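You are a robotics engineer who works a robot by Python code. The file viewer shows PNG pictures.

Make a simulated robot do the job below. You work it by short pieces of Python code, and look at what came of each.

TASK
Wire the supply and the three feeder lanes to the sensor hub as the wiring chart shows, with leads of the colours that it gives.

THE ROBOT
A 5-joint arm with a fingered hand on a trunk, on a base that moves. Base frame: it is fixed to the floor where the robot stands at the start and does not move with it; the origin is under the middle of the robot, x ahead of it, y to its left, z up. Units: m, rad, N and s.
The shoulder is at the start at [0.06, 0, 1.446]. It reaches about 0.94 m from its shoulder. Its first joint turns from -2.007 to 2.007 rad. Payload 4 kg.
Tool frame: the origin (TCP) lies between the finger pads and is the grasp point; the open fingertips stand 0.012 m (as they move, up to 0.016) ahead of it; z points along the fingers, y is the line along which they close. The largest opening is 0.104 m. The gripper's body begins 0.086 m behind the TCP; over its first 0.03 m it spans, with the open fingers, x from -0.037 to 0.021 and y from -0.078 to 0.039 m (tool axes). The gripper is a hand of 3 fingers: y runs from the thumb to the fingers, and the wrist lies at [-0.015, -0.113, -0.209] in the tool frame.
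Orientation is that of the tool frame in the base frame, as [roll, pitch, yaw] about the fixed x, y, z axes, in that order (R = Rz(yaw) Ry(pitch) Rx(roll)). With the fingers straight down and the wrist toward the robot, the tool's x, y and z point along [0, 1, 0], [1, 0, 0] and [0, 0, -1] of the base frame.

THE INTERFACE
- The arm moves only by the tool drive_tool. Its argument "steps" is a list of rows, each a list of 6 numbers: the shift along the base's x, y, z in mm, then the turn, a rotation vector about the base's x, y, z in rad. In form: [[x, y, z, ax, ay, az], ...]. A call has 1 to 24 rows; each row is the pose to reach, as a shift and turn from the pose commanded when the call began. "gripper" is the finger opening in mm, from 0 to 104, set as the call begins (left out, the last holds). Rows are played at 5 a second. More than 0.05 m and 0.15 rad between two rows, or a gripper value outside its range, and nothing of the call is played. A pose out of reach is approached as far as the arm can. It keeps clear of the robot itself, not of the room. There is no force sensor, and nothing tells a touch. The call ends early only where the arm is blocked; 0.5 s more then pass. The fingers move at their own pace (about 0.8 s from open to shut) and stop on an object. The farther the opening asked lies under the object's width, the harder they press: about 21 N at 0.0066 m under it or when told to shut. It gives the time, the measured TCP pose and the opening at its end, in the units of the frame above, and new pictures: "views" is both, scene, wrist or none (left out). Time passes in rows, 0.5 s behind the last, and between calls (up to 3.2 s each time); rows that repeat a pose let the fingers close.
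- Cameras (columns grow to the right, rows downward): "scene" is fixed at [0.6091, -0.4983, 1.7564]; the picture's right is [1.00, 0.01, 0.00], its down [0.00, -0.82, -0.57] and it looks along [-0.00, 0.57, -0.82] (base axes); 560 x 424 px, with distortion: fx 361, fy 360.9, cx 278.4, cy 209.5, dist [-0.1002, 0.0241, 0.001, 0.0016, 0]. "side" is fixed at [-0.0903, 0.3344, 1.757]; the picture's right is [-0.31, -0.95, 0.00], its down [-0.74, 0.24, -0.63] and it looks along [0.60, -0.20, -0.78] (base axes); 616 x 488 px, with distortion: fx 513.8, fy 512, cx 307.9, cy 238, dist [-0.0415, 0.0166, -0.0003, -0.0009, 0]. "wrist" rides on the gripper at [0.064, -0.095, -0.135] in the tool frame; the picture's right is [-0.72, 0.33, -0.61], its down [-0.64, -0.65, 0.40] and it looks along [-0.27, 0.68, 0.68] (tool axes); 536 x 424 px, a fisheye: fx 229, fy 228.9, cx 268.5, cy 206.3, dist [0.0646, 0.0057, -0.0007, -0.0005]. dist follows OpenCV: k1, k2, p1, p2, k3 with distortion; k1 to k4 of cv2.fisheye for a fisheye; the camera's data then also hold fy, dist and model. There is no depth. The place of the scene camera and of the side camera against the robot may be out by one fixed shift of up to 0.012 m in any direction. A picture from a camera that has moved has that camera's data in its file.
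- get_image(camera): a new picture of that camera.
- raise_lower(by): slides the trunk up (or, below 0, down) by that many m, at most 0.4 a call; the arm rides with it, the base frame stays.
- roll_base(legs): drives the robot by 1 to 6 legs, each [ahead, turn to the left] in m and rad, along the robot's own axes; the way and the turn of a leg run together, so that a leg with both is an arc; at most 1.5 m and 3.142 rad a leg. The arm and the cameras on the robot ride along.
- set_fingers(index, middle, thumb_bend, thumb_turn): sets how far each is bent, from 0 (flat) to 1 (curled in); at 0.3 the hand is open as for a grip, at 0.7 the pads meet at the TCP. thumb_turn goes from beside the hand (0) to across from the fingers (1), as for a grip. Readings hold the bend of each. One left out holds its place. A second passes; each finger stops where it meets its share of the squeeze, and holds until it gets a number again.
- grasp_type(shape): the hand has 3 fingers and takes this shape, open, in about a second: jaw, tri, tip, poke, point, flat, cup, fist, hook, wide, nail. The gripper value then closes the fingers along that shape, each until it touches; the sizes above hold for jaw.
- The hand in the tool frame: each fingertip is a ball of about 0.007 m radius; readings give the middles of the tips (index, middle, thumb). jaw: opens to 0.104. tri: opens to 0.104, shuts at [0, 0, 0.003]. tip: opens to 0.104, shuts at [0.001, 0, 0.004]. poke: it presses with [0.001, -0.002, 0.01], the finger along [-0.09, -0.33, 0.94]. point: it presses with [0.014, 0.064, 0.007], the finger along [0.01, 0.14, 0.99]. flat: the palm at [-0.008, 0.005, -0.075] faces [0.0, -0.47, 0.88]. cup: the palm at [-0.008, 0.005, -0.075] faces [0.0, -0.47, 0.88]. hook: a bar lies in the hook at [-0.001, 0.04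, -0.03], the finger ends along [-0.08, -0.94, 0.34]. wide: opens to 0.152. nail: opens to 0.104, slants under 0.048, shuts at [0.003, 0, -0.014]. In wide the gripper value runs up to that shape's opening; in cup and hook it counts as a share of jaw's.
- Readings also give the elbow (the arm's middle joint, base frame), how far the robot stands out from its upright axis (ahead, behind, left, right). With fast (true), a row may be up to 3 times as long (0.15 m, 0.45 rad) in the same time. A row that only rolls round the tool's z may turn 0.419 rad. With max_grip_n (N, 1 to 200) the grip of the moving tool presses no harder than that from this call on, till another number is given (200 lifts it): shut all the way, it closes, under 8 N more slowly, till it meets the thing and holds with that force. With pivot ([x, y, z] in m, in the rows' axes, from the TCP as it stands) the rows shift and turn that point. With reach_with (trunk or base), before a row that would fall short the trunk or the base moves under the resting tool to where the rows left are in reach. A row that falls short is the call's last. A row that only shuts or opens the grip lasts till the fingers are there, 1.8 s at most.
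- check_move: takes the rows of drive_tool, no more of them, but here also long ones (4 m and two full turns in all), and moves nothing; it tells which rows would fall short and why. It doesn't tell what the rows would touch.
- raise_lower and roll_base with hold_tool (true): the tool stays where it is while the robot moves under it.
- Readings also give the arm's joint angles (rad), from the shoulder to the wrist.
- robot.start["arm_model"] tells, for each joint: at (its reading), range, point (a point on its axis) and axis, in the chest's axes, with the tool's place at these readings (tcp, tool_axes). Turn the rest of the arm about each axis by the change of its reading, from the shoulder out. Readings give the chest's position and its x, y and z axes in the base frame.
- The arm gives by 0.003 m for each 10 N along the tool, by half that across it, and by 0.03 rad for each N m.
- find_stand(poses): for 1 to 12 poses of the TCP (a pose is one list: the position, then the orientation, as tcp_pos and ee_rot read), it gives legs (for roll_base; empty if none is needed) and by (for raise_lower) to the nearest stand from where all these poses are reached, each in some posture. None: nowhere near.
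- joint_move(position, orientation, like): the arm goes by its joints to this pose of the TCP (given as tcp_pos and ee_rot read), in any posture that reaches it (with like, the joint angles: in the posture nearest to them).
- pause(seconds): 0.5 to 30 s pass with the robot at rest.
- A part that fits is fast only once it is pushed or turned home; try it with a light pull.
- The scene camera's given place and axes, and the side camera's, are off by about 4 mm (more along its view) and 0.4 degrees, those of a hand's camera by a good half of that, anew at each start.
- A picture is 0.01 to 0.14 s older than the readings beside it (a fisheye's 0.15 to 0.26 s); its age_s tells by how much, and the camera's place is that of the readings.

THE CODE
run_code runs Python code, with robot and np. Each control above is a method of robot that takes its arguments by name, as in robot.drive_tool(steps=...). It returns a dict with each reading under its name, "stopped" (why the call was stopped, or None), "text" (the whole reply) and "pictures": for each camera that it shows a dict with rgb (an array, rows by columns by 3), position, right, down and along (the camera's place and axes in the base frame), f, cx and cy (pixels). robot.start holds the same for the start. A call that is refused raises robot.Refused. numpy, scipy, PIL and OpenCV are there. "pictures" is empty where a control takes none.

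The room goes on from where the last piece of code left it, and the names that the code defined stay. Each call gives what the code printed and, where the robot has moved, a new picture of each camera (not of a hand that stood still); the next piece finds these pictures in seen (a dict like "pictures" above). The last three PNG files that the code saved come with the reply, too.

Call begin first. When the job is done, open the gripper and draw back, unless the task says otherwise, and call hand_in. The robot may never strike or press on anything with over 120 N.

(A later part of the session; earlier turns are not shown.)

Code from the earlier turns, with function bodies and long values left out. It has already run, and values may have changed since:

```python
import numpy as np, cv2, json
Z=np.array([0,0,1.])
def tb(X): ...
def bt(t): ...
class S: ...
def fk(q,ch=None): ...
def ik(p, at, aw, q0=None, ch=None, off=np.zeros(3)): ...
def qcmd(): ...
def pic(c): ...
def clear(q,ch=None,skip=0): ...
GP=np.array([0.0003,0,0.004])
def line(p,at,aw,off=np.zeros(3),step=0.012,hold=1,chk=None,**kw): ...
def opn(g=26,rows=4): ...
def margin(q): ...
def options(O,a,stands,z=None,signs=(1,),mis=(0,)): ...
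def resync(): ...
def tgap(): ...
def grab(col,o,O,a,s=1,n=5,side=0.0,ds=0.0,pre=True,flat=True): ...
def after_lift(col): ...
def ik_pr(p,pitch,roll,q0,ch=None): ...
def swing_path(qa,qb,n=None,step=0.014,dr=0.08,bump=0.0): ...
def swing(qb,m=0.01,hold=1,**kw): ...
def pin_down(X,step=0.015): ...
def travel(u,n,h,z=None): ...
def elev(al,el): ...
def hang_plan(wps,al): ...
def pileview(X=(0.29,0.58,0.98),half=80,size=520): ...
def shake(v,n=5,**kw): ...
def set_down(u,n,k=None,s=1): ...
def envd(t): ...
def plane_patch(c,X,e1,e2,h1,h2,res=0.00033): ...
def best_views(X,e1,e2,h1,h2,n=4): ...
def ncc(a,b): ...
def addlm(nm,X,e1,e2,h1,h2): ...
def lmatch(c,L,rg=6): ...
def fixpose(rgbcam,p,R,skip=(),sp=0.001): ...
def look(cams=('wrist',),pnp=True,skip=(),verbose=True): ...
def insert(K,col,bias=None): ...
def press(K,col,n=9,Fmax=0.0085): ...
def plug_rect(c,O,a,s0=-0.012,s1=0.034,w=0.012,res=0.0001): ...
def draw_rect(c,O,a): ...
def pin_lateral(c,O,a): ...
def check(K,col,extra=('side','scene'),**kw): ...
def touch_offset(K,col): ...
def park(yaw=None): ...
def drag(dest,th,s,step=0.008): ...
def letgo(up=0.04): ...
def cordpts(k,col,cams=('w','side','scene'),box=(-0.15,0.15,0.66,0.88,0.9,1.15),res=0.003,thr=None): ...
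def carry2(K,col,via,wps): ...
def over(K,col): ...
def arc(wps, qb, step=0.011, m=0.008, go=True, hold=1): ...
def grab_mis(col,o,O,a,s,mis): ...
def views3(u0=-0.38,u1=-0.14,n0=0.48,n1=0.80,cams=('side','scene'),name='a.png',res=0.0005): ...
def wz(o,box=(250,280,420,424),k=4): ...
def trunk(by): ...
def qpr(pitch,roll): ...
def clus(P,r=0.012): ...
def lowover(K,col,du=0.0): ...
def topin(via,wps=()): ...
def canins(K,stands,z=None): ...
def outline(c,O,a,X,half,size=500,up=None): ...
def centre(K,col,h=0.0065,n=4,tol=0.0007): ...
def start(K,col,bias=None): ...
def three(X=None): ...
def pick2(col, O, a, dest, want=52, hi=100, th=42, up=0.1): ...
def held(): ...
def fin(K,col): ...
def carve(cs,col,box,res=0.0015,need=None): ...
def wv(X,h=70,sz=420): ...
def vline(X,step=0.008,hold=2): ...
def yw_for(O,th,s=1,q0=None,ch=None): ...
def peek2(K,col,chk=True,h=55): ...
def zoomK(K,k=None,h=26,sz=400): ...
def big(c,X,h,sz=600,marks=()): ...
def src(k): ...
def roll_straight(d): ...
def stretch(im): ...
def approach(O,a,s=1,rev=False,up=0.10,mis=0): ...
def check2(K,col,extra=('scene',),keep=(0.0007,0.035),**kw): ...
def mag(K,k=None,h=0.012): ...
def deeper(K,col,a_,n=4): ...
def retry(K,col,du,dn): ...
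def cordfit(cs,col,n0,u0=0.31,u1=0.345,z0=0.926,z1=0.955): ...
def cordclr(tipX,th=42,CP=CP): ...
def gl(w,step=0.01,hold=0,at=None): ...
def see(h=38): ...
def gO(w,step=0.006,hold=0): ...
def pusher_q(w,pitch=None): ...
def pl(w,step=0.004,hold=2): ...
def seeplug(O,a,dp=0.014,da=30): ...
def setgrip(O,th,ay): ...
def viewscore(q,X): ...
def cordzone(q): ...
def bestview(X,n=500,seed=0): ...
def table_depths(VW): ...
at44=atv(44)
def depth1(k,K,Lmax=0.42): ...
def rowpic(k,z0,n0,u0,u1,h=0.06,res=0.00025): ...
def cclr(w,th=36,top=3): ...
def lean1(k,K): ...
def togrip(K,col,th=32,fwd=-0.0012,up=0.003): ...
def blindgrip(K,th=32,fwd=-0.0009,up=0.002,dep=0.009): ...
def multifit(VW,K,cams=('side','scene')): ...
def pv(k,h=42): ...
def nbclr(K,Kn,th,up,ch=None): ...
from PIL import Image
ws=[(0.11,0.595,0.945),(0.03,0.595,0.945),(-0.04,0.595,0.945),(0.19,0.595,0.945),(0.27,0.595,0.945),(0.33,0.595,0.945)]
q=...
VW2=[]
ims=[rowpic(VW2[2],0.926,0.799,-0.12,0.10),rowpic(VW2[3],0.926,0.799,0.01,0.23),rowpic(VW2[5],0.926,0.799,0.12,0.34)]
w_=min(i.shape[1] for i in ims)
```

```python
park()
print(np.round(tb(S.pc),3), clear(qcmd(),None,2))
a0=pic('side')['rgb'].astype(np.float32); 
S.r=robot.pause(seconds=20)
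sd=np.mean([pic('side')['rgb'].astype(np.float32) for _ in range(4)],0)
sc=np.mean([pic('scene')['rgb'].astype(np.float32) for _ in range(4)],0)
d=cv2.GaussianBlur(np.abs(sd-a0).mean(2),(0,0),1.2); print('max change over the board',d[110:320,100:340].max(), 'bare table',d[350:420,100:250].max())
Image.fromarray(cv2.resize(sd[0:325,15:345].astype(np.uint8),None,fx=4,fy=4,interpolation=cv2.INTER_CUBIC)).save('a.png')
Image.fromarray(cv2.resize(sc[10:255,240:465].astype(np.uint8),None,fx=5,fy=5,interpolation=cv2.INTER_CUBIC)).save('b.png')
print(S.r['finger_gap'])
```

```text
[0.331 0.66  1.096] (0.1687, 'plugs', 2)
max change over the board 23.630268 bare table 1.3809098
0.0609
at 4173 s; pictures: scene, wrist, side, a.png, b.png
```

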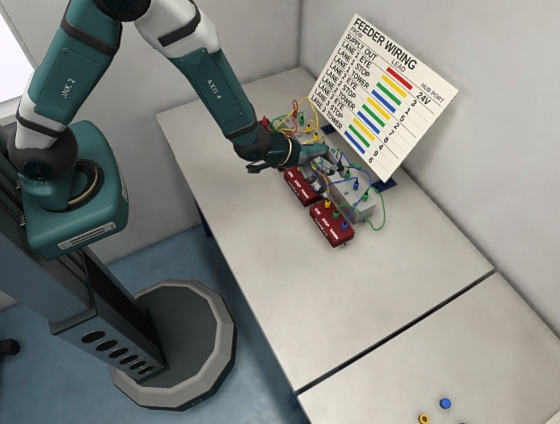

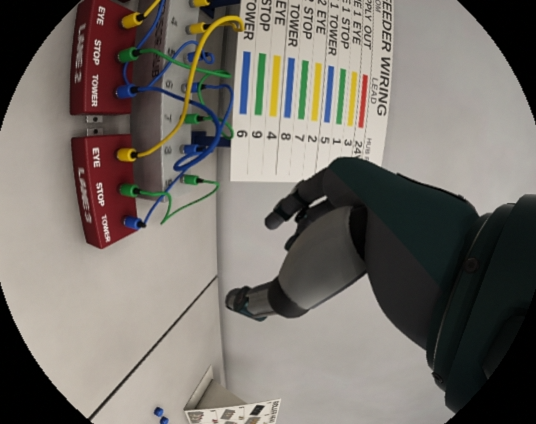

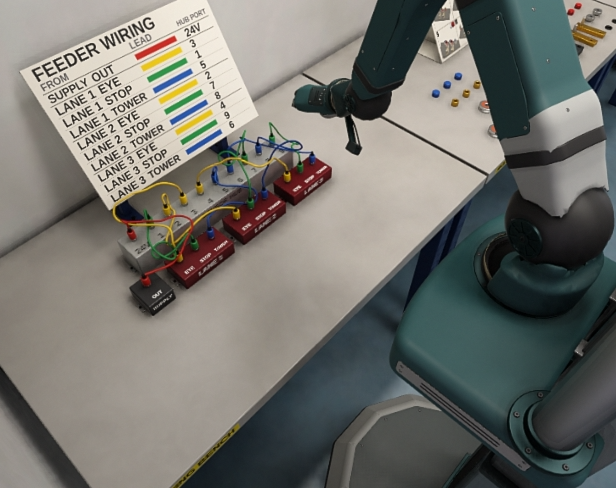

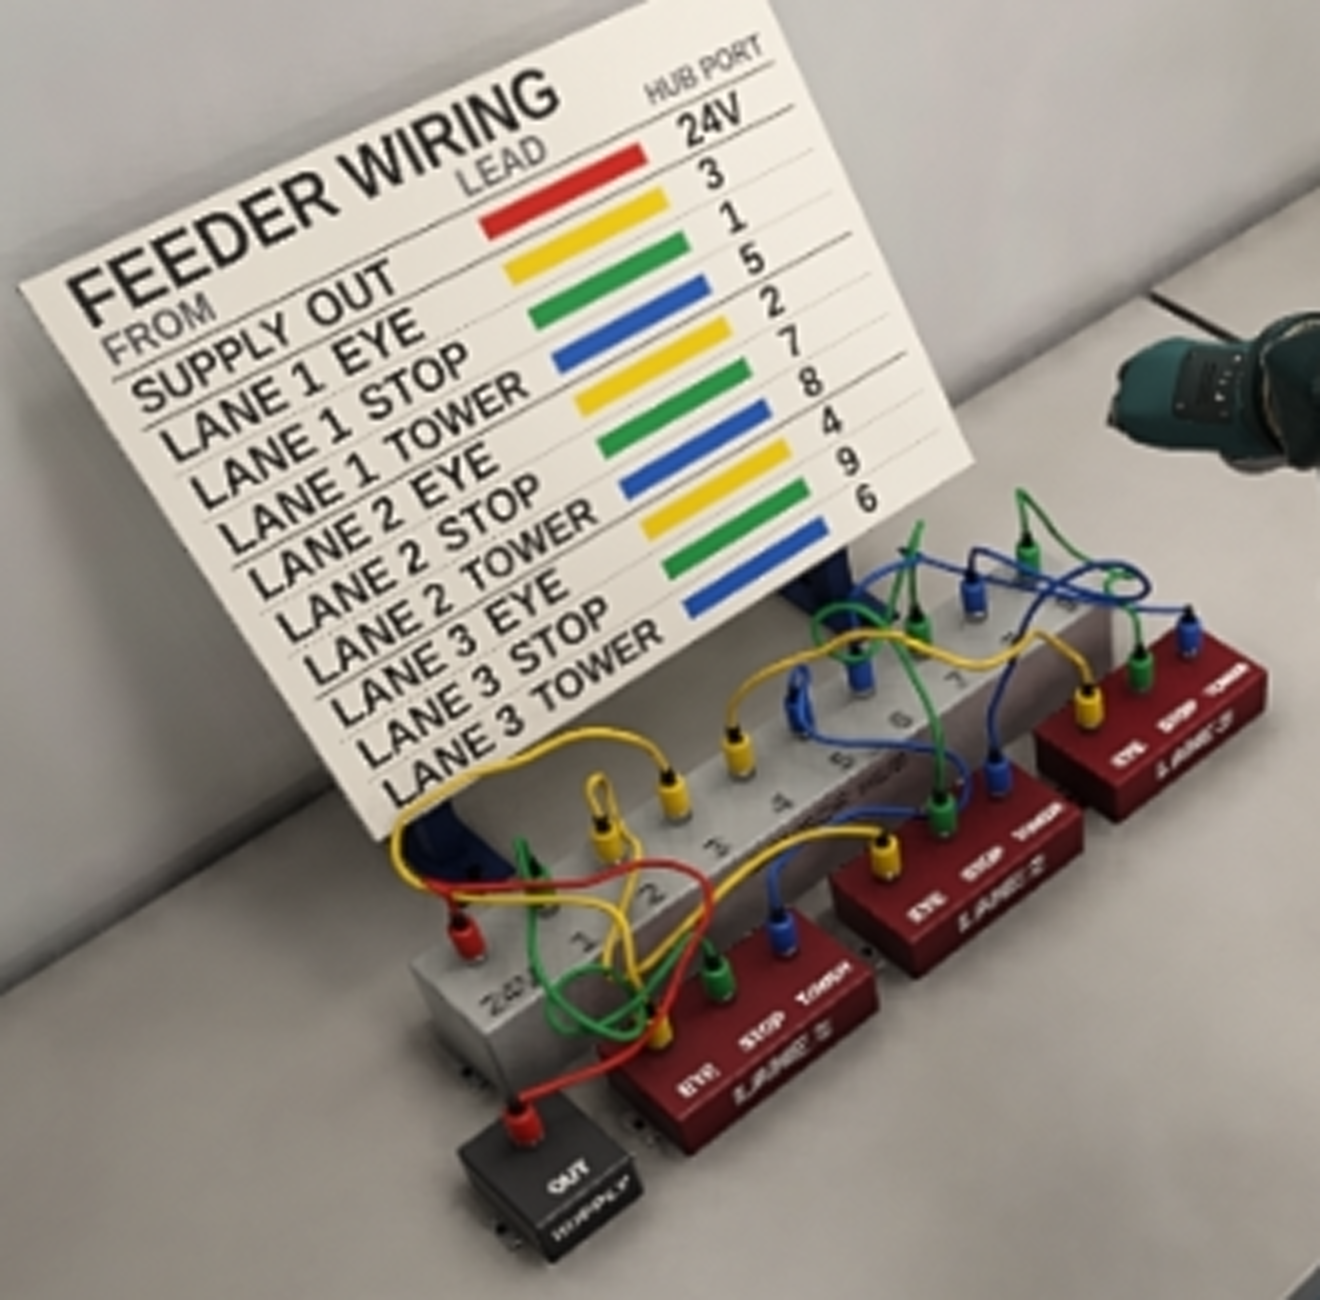

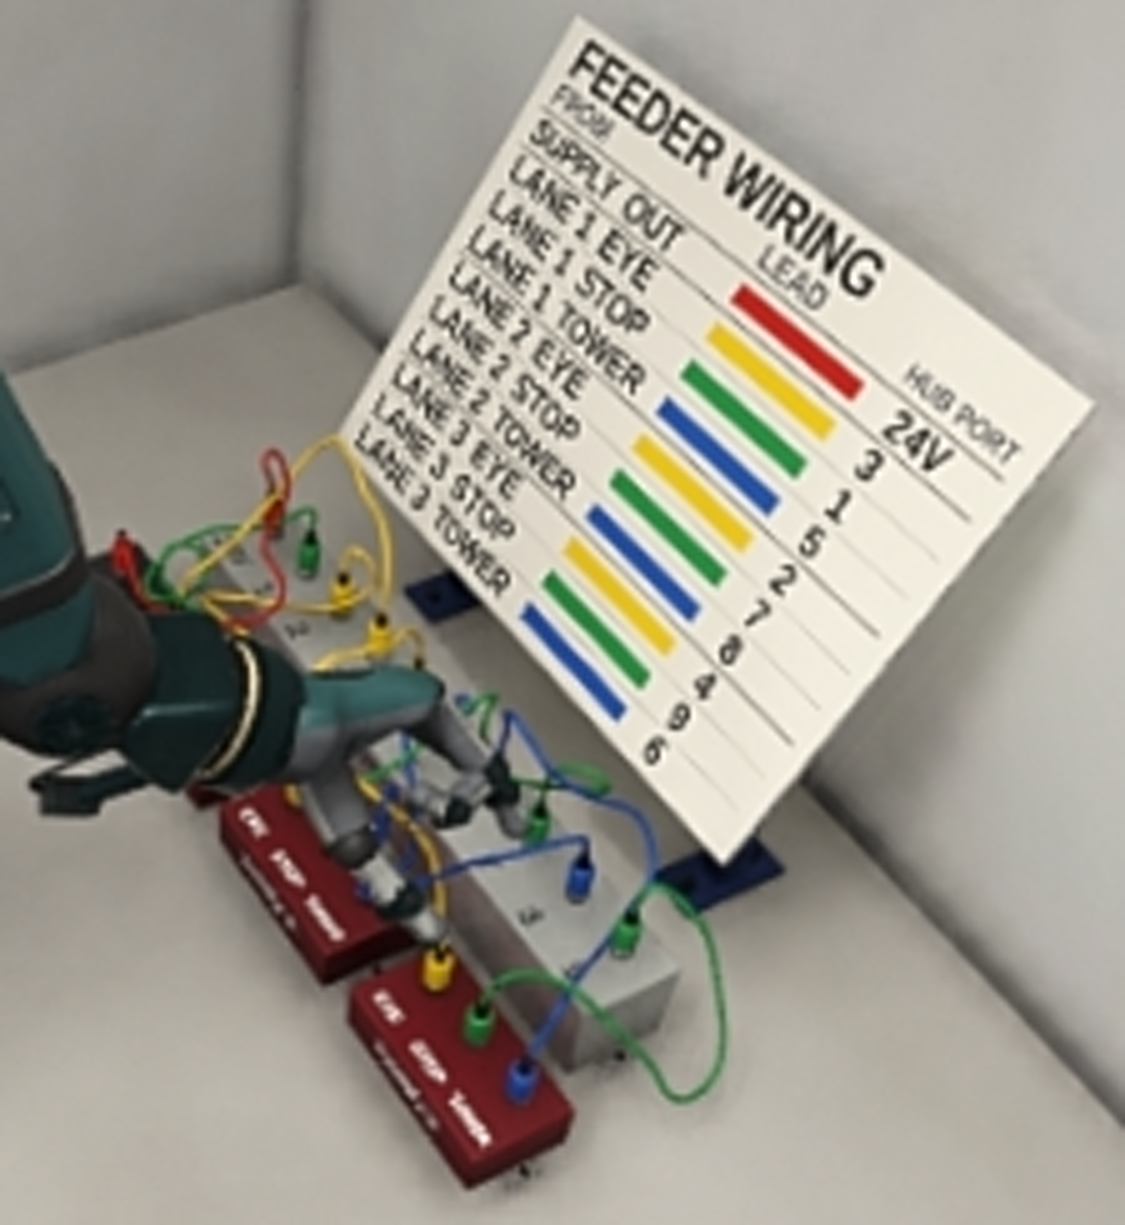

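```python
dd=d[110:320,100:340]; ys,xs=np.where(dd>6); print('changed px',len(ys), (xs.min()+100,xs.max()+100,ys.min()+110,ys.max()+110) if len(ys) else None)
q=qcmd(); qp=np.array([q[0]+0.25,0.45,2.45,-0.75,float(np.clip(q[4],-1,1))]); print(np.round(tb(fk(qp)[0]),3),clear(qp,None,2))
swing(qp,step=0.03,dr=0.11,m=0.03,hold=4)
S.r=robot.pause(seconds=3)
s1=np.mean([pic('side')['rgb'].astype(np.float32) for _ in range(4)],0)
S.r=robot.pause(seconds=20)
s2=np.mean([pic('side')['rgb'].astype(np.float32) for _ in range(4)],0)
d2=cv2.GaussianBlur(np.abs(s2-s1).mean(2),(0,0),1.2); print('change over board',d2[118:320,100:340].max(),'bare',d2[350:420,100:250].max())
Image.fromarray(np.hstack([cv2.resize(np.clip(x[80:325,95:345]*10,0,255).astype(np.uint8),None,fx=2,fy=2) for x in (d,d2)])).save('a.png')
```

```text
changed px 194 (np.int64(296), np.int64(339), np.int64(110), np.int64(119))
[0.416 0.532 1.115] (0.2351, 'plugs', 2)
change over board 0.7325807 bare 0.7091766
at 4198 s; pictures: scene, wrist, side, a.png
```

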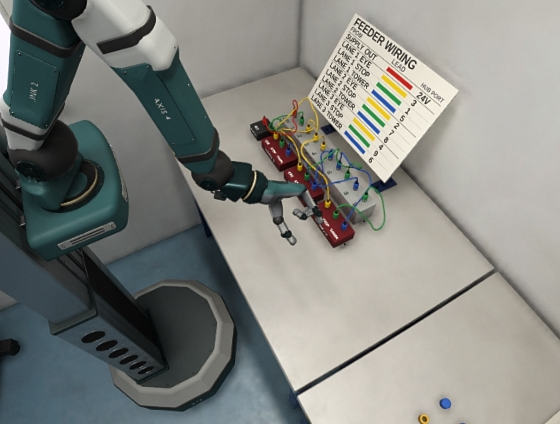

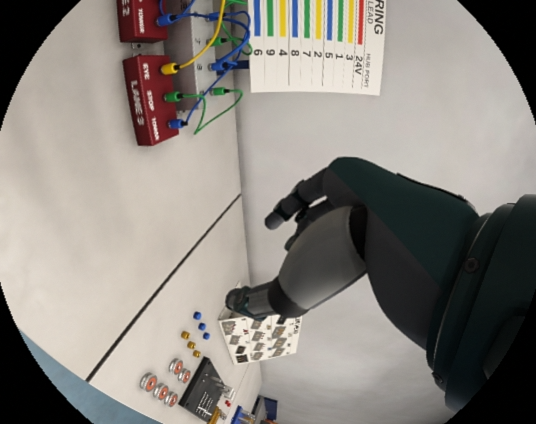

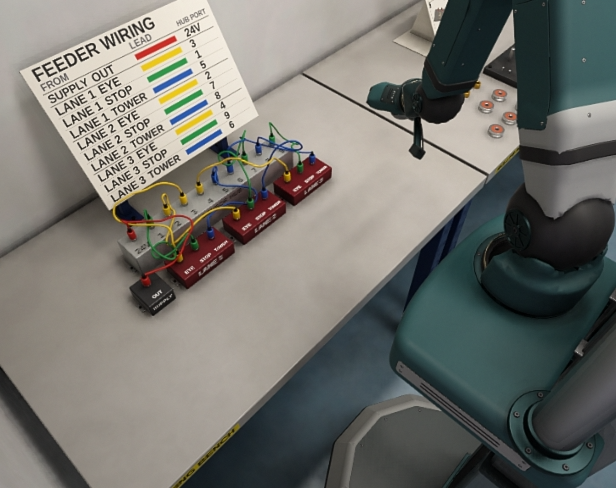

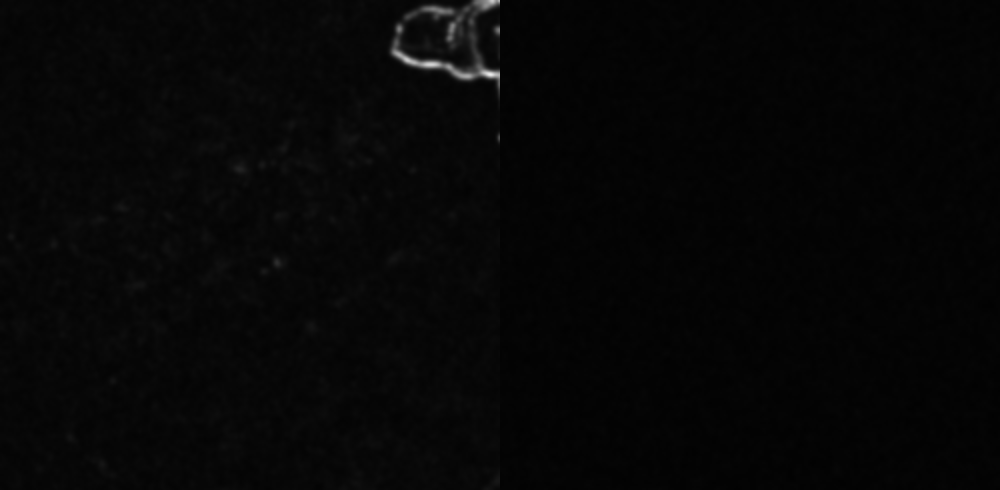

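Request:
hand_in()

```text
Handed in.
```

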